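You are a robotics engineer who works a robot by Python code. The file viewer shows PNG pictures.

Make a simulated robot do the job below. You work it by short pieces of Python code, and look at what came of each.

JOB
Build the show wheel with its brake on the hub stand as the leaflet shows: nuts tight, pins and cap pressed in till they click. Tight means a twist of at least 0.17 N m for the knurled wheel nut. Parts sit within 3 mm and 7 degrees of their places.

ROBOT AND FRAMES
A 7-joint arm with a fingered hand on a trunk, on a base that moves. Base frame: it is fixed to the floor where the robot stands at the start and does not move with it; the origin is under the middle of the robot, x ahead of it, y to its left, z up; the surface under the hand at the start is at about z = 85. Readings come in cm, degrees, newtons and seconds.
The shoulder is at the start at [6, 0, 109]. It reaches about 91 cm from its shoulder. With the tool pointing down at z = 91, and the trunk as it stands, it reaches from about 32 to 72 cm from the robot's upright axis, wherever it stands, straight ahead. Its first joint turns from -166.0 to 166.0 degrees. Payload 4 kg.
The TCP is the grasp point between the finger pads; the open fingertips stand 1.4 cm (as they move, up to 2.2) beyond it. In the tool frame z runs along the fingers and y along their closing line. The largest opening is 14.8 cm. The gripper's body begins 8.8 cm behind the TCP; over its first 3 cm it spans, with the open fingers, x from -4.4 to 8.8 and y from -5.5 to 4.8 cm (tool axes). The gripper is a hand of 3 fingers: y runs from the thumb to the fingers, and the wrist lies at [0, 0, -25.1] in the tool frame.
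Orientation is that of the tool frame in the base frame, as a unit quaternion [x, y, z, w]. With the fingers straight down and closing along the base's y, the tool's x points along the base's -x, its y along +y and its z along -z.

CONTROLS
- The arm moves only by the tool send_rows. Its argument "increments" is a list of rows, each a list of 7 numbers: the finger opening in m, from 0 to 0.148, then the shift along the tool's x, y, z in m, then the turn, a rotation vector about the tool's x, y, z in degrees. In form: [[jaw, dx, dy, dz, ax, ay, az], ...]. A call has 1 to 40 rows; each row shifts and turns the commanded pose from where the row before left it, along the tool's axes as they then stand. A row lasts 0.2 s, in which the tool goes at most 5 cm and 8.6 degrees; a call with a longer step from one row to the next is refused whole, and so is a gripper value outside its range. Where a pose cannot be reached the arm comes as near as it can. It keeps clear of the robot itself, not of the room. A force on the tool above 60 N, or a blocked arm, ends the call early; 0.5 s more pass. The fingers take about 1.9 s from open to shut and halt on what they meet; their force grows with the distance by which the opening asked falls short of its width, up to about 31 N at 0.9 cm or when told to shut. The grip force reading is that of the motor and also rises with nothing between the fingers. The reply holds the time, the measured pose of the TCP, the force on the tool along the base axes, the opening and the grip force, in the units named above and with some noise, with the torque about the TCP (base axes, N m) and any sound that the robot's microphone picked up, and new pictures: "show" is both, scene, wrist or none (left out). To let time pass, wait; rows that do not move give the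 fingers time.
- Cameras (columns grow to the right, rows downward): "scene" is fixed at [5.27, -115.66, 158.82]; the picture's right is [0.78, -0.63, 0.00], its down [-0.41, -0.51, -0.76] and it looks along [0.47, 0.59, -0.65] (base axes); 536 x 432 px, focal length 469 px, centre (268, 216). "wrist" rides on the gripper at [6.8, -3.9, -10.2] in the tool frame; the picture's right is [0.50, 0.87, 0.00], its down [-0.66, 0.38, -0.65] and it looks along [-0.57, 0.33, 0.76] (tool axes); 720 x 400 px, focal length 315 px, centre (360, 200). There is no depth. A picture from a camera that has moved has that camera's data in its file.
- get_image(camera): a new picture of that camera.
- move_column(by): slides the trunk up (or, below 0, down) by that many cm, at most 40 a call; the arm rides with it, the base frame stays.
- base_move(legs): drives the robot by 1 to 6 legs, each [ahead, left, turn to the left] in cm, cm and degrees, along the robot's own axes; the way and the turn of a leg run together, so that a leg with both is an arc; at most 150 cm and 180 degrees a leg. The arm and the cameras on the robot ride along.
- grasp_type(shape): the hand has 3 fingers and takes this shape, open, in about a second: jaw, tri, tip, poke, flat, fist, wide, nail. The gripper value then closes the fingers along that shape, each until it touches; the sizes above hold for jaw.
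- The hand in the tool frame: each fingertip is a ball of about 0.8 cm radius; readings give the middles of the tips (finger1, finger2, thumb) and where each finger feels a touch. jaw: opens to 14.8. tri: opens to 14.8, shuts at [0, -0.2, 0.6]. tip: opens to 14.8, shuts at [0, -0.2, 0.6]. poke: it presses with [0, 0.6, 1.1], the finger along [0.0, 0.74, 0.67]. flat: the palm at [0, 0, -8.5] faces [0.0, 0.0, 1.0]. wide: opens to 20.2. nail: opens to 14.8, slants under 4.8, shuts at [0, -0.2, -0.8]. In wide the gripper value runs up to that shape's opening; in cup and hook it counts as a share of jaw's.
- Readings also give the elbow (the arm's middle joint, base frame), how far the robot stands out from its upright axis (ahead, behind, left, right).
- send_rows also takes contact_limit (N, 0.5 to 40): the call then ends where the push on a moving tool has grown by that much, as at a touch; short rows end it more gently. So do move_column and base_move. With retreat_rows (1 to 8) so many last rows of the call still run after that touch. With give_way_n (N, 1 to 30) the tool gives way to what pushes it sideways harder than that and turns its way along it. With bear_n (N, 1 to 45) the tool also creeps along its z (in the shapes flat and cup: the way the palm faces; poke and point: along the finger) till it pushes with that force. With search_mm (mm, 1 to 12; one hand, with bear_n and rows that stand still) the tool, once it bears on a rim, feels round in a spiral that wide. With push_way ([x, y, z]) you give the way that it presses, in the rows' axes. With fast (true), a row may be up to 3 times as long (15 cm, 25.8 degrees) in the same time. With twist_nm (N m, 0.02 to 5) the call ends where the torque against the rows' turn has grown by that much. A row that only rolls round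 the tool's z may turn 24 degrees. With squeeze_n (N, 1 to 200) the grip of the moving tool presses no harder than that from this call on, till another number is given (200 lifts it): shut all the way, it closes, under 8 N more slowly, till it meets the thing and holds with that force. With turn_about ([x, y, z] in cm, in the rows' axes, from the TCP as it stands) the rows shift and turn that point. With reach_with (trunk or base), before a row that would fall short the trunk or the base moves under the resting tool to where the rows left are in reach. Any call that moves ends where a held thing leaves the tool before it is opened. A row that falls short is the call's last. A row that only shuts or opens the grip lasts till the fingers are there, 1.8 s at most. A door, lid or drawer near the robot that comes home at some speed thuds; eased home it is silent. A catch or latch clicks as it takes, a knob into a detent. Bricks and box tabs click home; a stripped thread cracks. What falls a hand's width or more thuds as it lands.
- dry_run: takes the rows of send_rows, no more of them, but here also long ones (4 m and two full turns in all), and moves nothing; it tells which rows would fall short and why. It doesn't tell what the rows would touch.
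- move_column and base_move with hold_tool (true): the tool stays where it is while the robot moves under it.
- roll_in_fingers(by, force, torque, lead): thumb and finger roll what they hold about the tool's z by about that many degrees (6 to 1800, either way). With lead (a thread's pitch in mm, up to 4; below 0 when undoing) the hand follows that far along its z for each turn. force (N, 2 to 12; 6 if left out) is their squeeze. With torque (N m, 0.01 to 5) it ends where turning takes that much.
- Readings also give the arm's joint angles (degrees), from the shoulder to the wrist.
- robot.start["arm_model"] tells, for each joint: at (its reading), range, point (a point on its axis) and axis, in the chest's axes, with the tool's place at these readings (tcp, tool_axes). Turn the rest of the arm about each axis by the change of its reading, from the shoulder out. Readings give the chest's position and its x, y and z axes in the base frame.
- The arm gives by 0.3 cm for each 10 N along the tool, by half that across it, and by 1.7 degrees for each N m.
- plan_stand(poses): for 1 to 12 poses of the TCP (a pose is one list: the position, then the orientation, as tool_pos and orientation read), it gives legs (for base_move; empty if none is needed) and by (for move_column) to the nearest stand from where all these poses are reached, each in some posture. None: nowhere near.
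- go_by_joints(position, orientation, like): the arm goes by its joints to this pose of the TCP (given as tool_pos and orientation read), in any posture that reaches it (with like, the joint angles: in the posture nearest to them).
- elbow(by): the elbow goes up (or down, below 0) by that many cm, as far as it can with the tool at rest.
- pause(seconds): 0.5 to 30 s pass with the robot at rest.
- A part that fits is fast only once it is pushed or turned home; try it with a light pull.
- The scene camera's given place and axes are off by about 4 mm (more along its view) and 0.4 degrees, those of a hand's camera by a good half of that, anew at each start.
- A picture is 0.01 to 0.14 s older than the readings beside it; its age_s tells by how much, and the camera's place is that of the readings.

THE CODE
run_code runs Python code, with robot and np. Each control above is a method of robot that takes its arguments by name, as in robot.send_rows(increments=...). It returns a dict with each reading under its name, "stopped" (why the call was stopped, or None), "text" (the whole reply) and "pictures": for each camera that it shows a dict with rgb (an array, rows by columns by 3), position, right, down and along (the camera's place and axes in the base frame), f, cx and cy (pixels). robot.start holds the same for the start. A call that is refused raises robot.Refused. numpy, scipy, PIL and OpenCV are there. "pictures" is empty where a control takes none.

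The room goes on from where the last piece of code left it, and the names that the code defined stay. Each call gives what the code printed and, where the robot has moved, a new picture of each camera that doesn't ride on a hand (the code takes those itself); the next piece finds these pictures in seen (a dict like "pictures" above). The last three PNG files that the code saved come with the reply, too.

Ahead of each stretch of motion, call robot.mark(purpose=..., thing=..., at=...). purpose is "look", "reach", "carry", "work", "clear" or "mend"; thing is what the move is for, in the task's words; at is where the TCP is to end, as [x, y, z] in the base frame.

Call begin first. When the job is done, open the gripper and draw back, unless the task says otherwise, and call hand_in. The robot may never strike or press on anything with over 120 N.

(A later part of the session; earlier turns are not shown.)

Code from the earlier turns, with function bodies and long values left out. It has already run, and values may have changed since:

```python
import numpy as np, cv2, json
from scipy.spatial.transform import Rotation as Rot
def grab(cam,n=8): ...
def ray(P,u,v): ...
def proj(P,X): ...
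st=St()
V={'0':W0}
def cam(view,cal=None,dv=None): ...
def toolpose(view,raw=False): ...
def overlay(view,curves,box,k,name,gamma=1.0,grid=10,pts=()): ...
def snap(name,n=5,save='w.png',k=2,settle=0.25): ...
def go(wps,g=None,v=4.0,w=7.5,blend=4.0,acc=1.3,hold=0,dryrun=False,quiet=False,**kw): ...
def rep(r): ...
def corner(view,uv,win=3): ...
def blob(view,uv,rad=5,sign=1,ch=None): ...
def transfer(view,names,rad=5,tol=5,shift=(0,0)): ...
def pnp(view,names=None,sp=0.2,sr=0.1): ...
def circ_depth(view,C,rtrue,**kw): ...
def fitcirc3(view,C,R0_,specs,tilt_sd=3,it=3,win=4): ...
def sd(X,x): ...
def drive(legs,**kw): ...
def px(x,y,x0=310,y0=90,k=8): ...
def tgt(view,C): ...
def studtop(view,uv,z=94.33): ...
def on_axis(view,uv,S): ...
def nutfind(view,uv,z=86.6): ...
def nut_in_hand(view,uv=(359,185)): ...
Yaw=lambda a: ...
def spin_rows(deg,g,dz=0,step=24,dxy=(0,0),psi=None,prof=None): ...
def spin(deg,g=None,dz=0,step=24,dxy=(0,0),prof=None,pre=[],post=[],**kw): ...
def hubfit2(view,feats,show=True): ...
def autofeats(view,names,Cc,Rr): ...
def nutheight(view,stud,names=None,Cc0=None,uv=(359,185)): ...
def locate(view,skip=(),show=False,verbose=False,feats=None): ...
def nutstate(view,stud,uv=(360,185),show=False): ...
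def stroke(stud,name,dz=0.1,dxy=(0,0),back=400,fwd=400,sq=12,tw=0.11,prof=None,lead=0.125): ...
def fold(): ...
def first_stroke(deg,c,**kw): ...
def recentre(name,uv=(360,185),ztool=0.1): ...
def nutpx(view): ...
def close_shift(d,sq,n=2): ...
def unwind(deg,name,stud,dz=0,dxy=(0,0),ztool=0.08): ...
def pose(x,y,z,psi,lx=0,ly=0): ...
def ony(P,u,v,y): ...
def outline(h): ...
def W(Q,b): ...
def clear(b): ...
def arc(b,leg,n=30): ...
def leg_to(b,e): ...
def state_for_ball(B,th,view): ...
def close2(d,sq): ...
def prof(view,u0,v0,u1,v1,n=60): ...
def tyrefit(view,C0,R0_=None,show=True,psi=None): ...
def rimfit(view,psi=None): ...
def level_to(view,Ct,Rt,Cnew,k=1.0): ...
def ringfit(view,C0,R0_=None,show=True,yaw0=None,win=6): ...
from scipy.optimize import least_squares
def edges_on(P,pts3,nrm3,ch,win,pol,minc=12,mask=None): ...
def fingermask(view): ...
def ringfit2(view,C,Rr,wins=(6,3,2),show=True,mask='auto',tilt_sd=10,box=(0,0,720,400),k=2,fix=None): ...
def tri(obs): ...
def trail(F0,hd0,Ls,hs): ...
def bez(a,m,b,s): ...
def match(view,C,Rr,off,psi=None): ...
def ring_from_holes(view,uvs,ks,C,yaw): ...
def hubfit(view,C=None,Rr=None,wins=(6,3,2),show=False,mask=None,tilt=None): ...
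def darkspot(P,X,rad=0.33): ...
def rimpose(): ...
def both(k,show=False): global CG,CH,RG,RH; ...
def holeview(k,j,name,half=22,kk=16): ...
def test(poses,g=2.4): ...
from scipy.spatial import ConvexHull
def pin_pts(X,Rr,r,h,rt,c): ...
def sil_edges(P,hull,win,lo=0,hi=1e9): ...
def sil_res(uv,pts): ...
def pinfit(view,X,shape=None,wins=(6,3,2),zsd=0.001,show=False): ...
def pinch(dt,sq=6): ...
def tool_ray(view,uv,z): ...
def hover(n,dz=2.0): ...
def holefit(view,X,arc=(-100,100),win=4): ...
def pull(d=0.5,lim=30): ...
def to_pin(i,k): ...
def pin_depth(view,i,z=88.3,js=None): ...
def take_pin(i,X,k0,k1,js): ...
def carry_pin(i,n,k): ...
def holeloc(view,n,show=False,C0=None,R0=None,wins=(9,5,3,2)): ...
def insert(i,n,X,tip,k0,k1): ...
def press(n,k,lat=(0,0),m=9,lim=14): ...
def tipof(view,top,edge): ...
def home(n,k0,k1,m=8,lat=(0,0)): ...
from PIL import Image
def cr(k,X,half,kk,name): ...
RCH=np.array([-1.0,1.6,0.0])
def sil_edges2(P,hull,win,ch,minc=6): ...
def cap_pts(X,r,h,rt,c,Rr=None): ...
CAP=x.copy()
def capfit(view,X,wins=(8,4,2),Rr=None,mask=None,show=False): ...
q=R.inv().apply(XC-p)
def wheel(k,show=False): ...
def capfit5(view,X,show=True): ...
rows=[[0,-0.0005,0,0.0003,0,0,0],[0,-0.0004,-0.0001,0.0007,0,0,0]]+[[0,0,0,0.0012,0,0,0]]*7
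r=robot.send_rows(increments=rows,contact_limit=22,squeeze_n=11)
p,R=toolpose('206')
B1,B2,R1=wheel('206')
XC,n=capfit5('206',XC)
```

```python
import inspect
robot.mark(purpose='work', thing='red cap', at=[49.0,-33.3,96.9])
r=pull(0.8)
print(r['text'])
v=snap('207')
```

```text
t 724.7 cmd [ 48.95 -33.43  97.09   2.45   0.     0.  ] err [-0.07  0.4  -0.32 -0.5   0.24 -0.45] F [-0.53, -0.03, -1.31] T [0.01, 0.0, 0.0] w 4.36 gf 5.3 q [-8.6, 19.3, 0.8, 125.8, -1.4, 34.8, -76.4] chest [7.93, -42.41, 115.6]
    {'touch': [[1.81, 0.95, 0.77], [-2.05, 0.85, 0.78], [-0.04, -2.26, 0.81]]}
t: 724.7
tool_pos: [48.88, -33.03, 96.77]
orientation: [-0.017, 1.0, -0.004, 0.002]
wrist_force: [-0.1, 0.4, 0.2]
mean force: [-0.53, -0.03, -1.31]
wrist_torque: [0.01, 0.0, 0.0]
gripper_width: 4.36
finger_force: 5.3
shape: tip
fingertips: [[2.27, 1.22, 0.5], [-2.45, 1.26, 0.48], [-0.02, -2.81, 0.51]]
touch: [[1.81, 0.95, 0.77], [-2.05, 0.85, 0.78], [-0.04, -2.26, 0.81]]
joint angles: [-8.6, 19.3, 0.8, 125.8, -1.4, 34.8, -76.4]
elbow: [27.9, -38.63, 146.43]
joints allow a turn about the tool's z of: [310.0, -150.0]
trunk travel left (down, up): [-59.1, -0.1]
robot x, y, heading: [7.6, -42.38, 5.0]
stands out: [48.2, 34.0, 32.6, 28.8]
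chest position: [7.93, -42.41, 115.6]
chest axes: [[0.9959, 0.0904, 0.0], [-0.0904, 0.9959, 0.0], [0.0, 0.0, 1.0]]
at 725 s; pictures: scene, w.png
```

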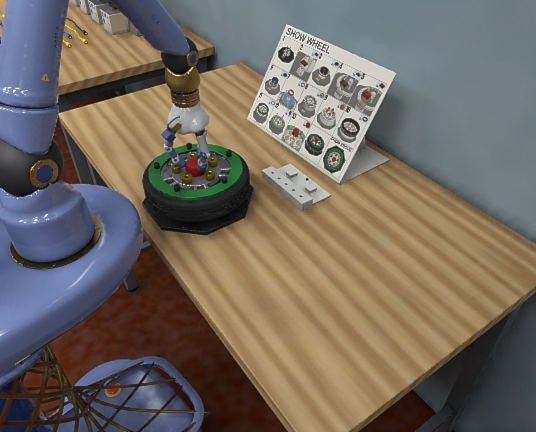

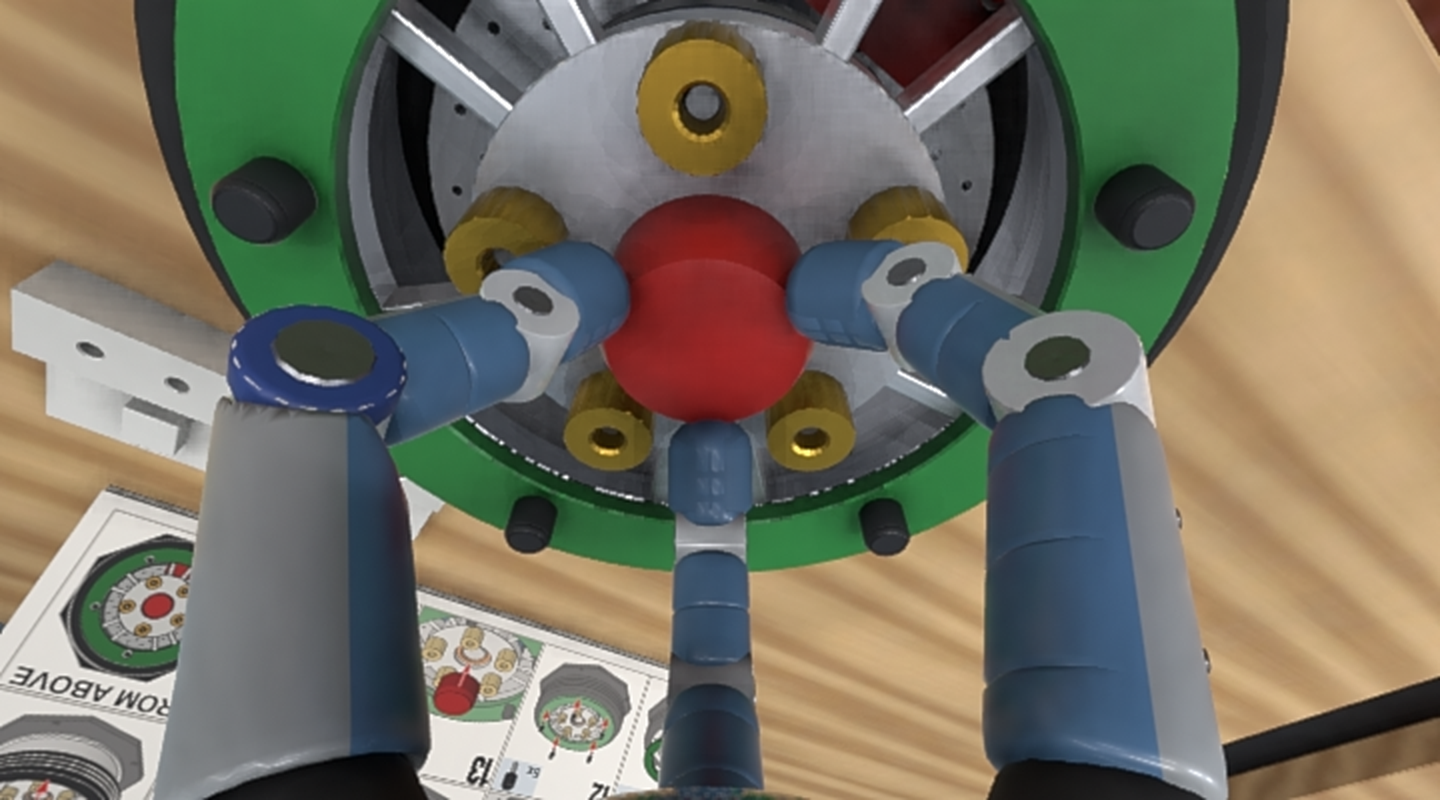

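```python
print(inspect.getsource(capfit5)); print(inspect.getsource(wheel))
for n in ('206','207'):
    try:
        print(n, toolpose(V[n])[0])
        W=wheel(V[n]); print('wheel',[np.round(x,3) for x in W[:2]])
        X=capfit(V[n], np.array([49.1,-33.4,95.9])); print('cap',X)
    except Exception as e:
        import traceback; traceback.print_exc()
```

```text
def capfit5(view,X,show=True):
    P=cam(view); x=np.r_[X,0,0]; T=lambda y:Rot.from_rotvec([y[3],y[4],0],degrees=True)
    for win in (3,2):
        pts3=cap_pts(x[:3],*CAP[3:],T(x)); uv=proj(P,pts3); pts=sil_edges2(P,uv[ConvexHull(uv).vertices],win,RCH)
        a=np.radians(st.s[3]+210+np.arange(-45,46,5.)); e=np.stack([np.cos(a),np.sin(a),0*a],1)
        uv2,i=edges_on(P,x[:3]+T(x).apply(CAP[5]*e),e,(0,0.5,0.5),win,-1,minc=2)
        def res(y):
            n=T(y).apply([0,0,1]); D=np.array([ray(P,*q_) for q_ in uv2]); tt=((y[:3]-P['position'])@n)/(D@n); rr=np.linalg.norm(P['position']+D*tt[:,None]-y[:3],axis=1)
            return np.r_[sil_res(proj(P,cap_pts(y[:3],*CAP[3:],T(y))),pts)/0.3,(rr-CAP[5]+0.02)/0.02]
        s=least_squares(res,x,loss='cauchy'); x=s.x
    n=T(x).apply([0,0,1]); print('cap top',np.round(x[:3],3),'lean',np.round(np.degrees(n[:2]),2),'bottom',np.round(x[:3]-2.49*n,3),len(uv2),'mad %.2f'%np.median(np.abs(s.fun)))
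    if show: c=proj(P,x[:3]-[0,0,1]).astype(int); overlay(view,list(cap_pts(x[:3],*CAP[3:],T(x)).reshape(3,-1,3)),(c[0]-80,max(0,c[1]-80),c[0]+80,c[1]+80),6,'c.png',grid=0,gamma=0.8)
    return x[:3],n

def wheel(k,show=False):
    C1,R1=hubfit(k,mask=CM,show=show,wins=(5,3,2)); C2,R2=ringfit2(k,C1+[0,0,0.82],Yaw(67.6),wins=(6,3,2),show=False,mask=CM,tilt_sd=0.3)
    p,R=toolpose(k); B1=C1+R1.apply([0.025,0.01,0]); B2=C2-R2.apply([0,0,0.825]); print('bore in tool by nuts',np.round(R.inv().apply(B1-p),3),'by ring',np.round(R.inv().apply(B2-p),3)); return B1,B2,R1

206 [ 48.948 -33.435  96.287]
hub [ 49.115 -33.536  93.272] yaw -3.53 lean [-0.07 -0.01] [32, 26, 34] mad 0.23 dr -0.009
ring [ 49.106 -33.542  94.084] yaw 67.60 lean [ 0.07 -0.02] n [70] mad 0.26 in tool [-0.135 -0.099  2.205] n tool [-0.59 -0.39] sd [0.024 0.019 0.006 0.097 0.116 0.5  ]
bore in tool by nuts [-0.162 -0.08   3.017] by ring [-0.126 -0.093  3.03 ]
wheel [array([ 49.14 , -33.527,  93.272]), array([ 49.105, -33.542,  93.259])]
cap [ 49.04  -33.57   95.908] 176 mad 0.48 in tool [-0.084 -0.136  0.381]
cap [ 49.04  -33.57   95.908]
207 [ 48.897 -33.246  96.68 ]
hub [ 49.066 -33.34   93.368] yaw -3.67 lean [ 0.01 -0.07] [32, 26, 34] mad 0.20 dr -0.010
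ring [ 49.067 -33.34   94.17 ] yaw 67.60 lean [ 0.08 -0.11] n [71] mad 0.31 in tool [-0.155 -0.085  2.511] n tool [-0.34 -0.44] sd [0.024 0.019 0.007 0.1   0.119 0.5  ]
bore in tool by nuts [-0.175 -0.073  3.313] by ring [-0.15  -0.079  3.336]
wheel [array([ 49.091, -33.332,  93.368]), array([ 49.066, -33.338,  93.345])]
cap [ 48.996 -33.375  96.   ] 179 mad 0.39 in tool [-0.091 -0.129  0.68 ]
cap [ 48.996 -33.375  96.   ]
at 725 s; pictures: none, as the robot has not moved
```

```python
wps=[[48.95,-33.43,99.5,None,None,None],[48.9,-33.5,104,None,None,None],[46.5,-34.5,112,None,None,None]]
go(wps,g=[5.5,7.0,8.0],dryrun=True)
robot.mark(purpose='clear', thing='red cap', at=[46.5,-34.5,112])
r=go(wps,g=[5.5,7.0,8.0],v=3.5)
print(r['text'])
v=snap('208')
S=grab('scene',5)
im=Image.fromarray(S['rgb']).crop((120,110,280,250)).resize((960,840),Image.LANCZOS); im.save('s.png')
```

```text
6 every row is in reach
fingertips at the last pose, as now bent (base frame): [[44.1, -32.9, 111.1], [48.8, -32.7, 111.1], [46.6, -36.9, 111.1]]
t 726.5 cmd [ 46.5  -34.5  112.     2.45   0.     0.  ] err [ 0.18  0.34 -0.53 -0.5   0.35 -0.45] F [-0.3, 0.0, 0.7] T [0.04, 0.01, -0.03] w 7.9 gf 0.1 q [-7.3, -0.1, 1.2, 119.5, -0.6, 60.4, -78.0] chest [7.94, -42.4, 115.6]
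t: 726.5
tool_pos: [46.68, -34.16, 111.47]
orientation: [-0.017, 1.0, -0.004, 0.003]
wrist_force: [-0.3, 0.0, 0.7]
wrist_torque: [0.04, 0.01, -0.03]
gripper_width: 7.9
finger_force: 0.1
shape: tip
fingertips: [[4.13, 2.42, 0.63], [-4.05, 2.46, 0.65], [0.04, -4.74, 0.57]]
joint angles: [-7.3, -0.1, 1.2, 119.5, -0.6, 60.4, -78.0]
elbow: [17.7, -41.23, 149.19]
joints allow a turn about the tool's z of: [250.0, -90.0]
trunk travel left (down, up): [-59.1, -0.1]
robot x, y, heading: [7.6, -42.38, 5.0]
stands out: [46.7, 34.0, 32.6, 28.8]
chest position: [7.94, -42.4, 115.6]
chest axes: [[0.9959, 0.0905, -0.0002], [-0.0905, 0.9959, -0.0001], [0.0002, 0.0001, 1.0]]
at 726 s; pictures: scene, w.png, s.png
```

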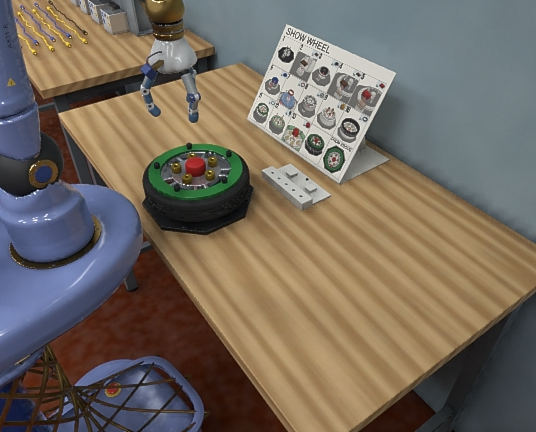

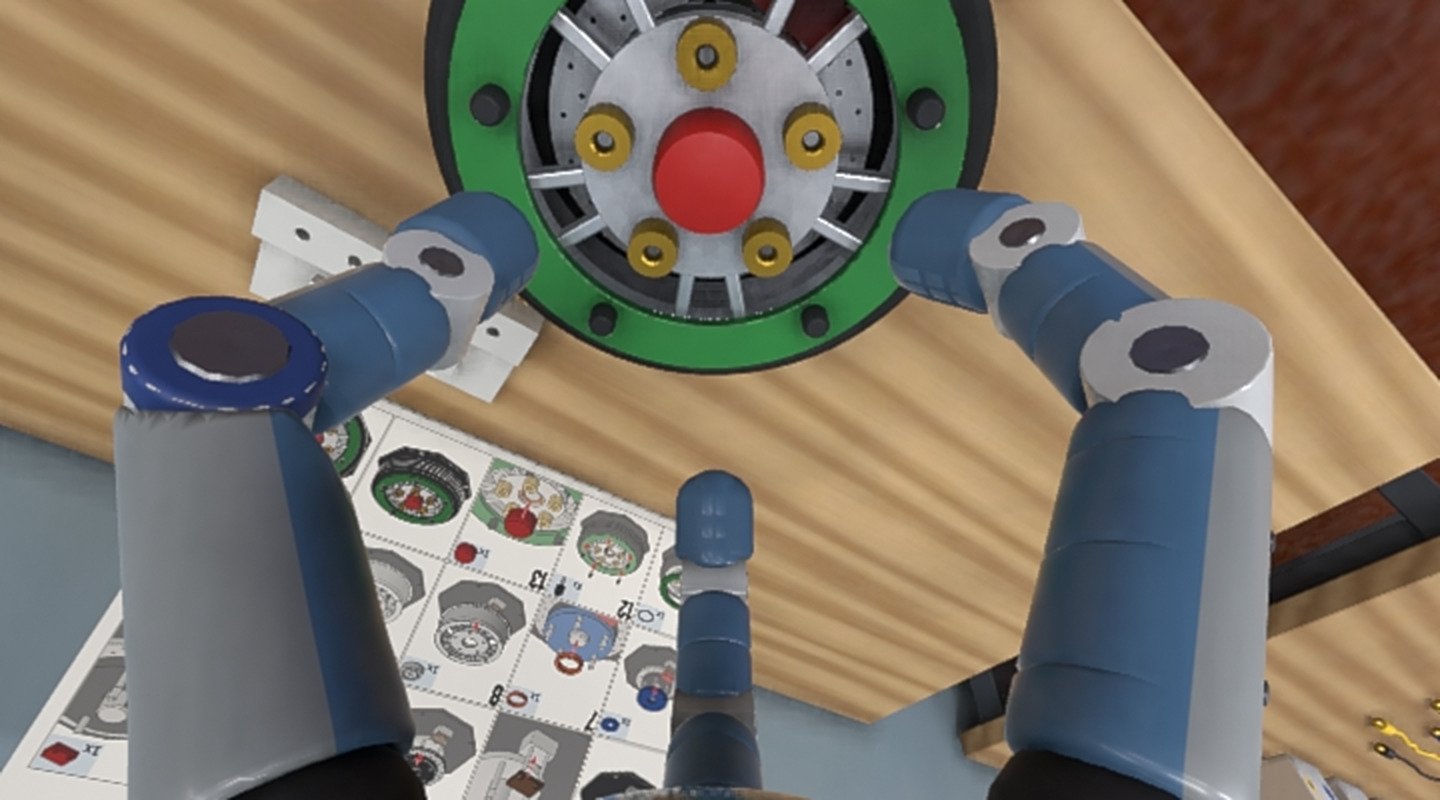

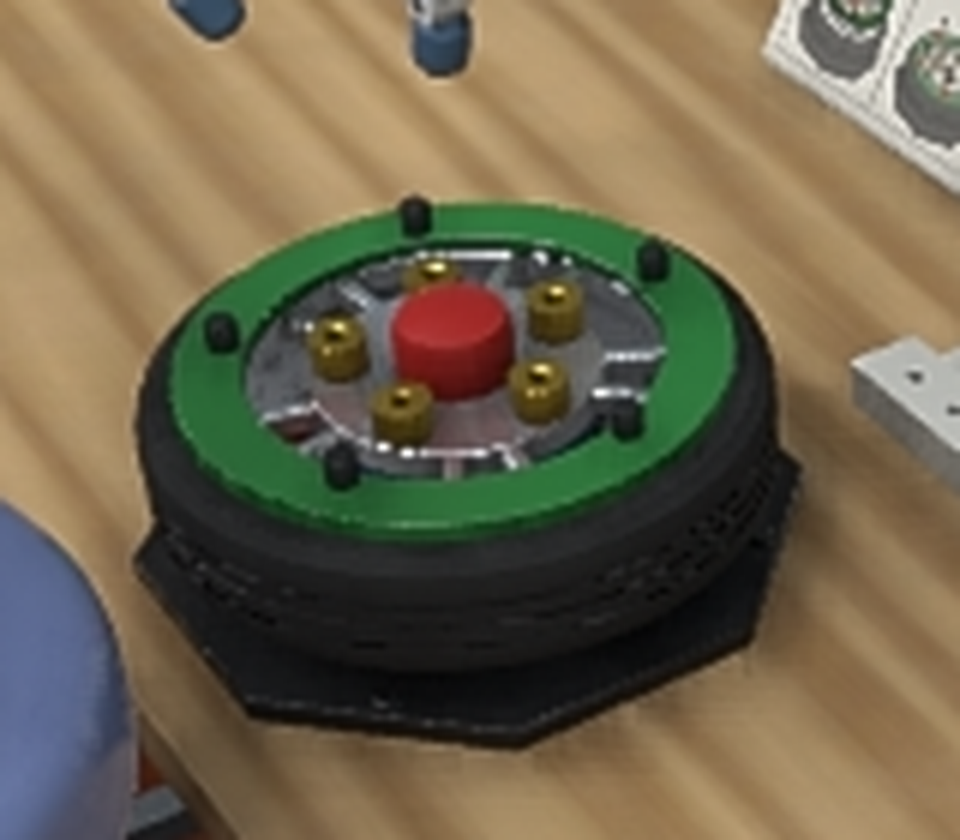

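```python
try:
    C1,R1=hubfit(V['208'],show=False,wins=(6,3,2))
    X=capfit(V['208'], C1+np.array([0,0,2.55])); print('cap minus hub',np.round(X-C1,2))
except Exception as e:
    import traceback; traceback.print_exc()
a=Image.fromarray(S['rgb']).resize((1072,864),Image.LANCZOS); a.save('s.png')
b=Image.fromarray(robot.start['pictures']['scene']['rgb']).resize((1072,864),Image.LANCZOS); b.save('s0.png')
```

```text
hub [ 48.996 -33.442  93.459] yaw -3.48 lean [-0.18  0.  ] [31, 31, 32, 32, 31] mad 0.24 dr -0.020
cap [ 48.912 -33.476  96.27 ] 127 mad 0.33 in tool [-2.276  0.939 15.312]
cap minus hub [-0.08 -0.03  2.81]
at 726 s; pictures: s.png, s0.png
```

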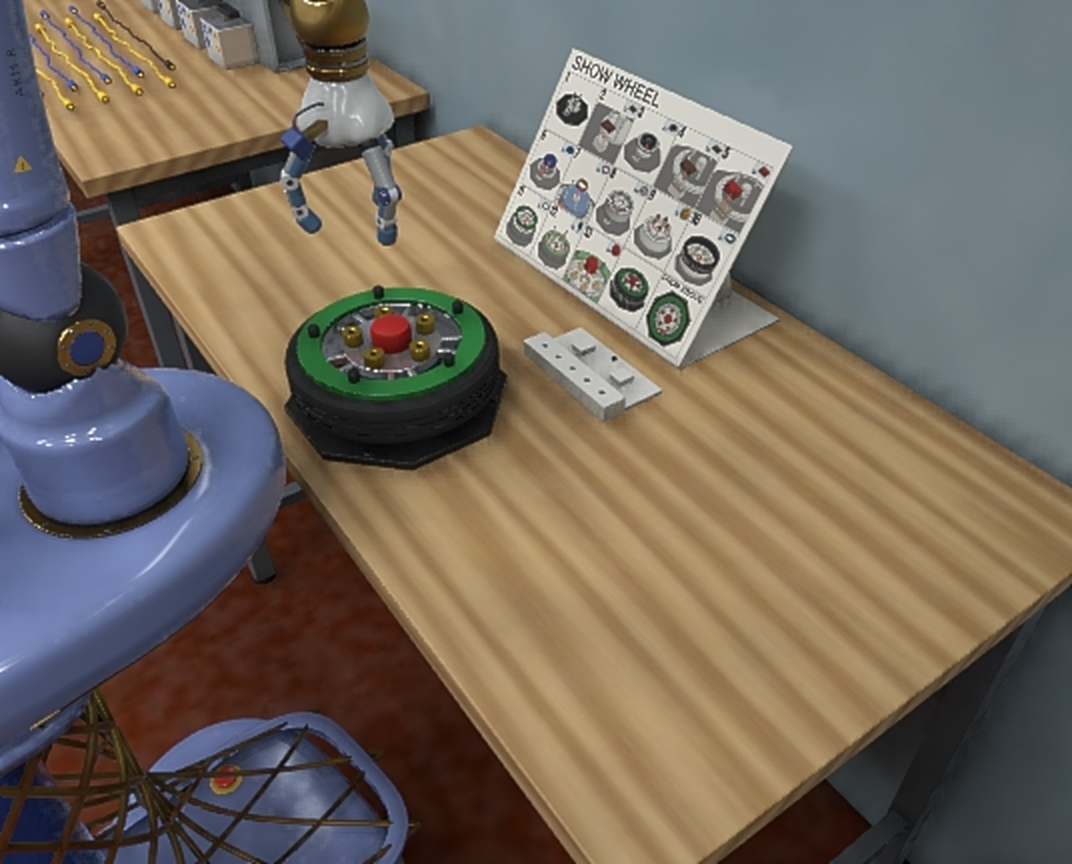

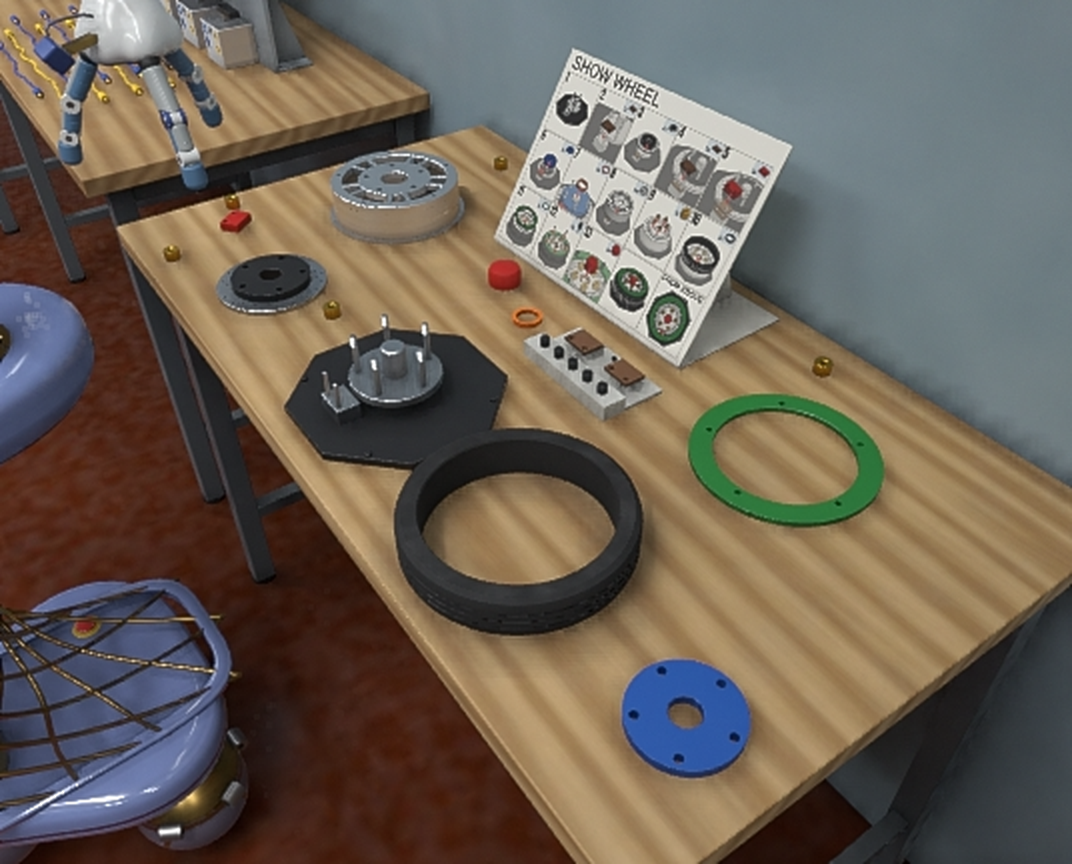

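Request:
hand_in()

```text
Handed in.
```

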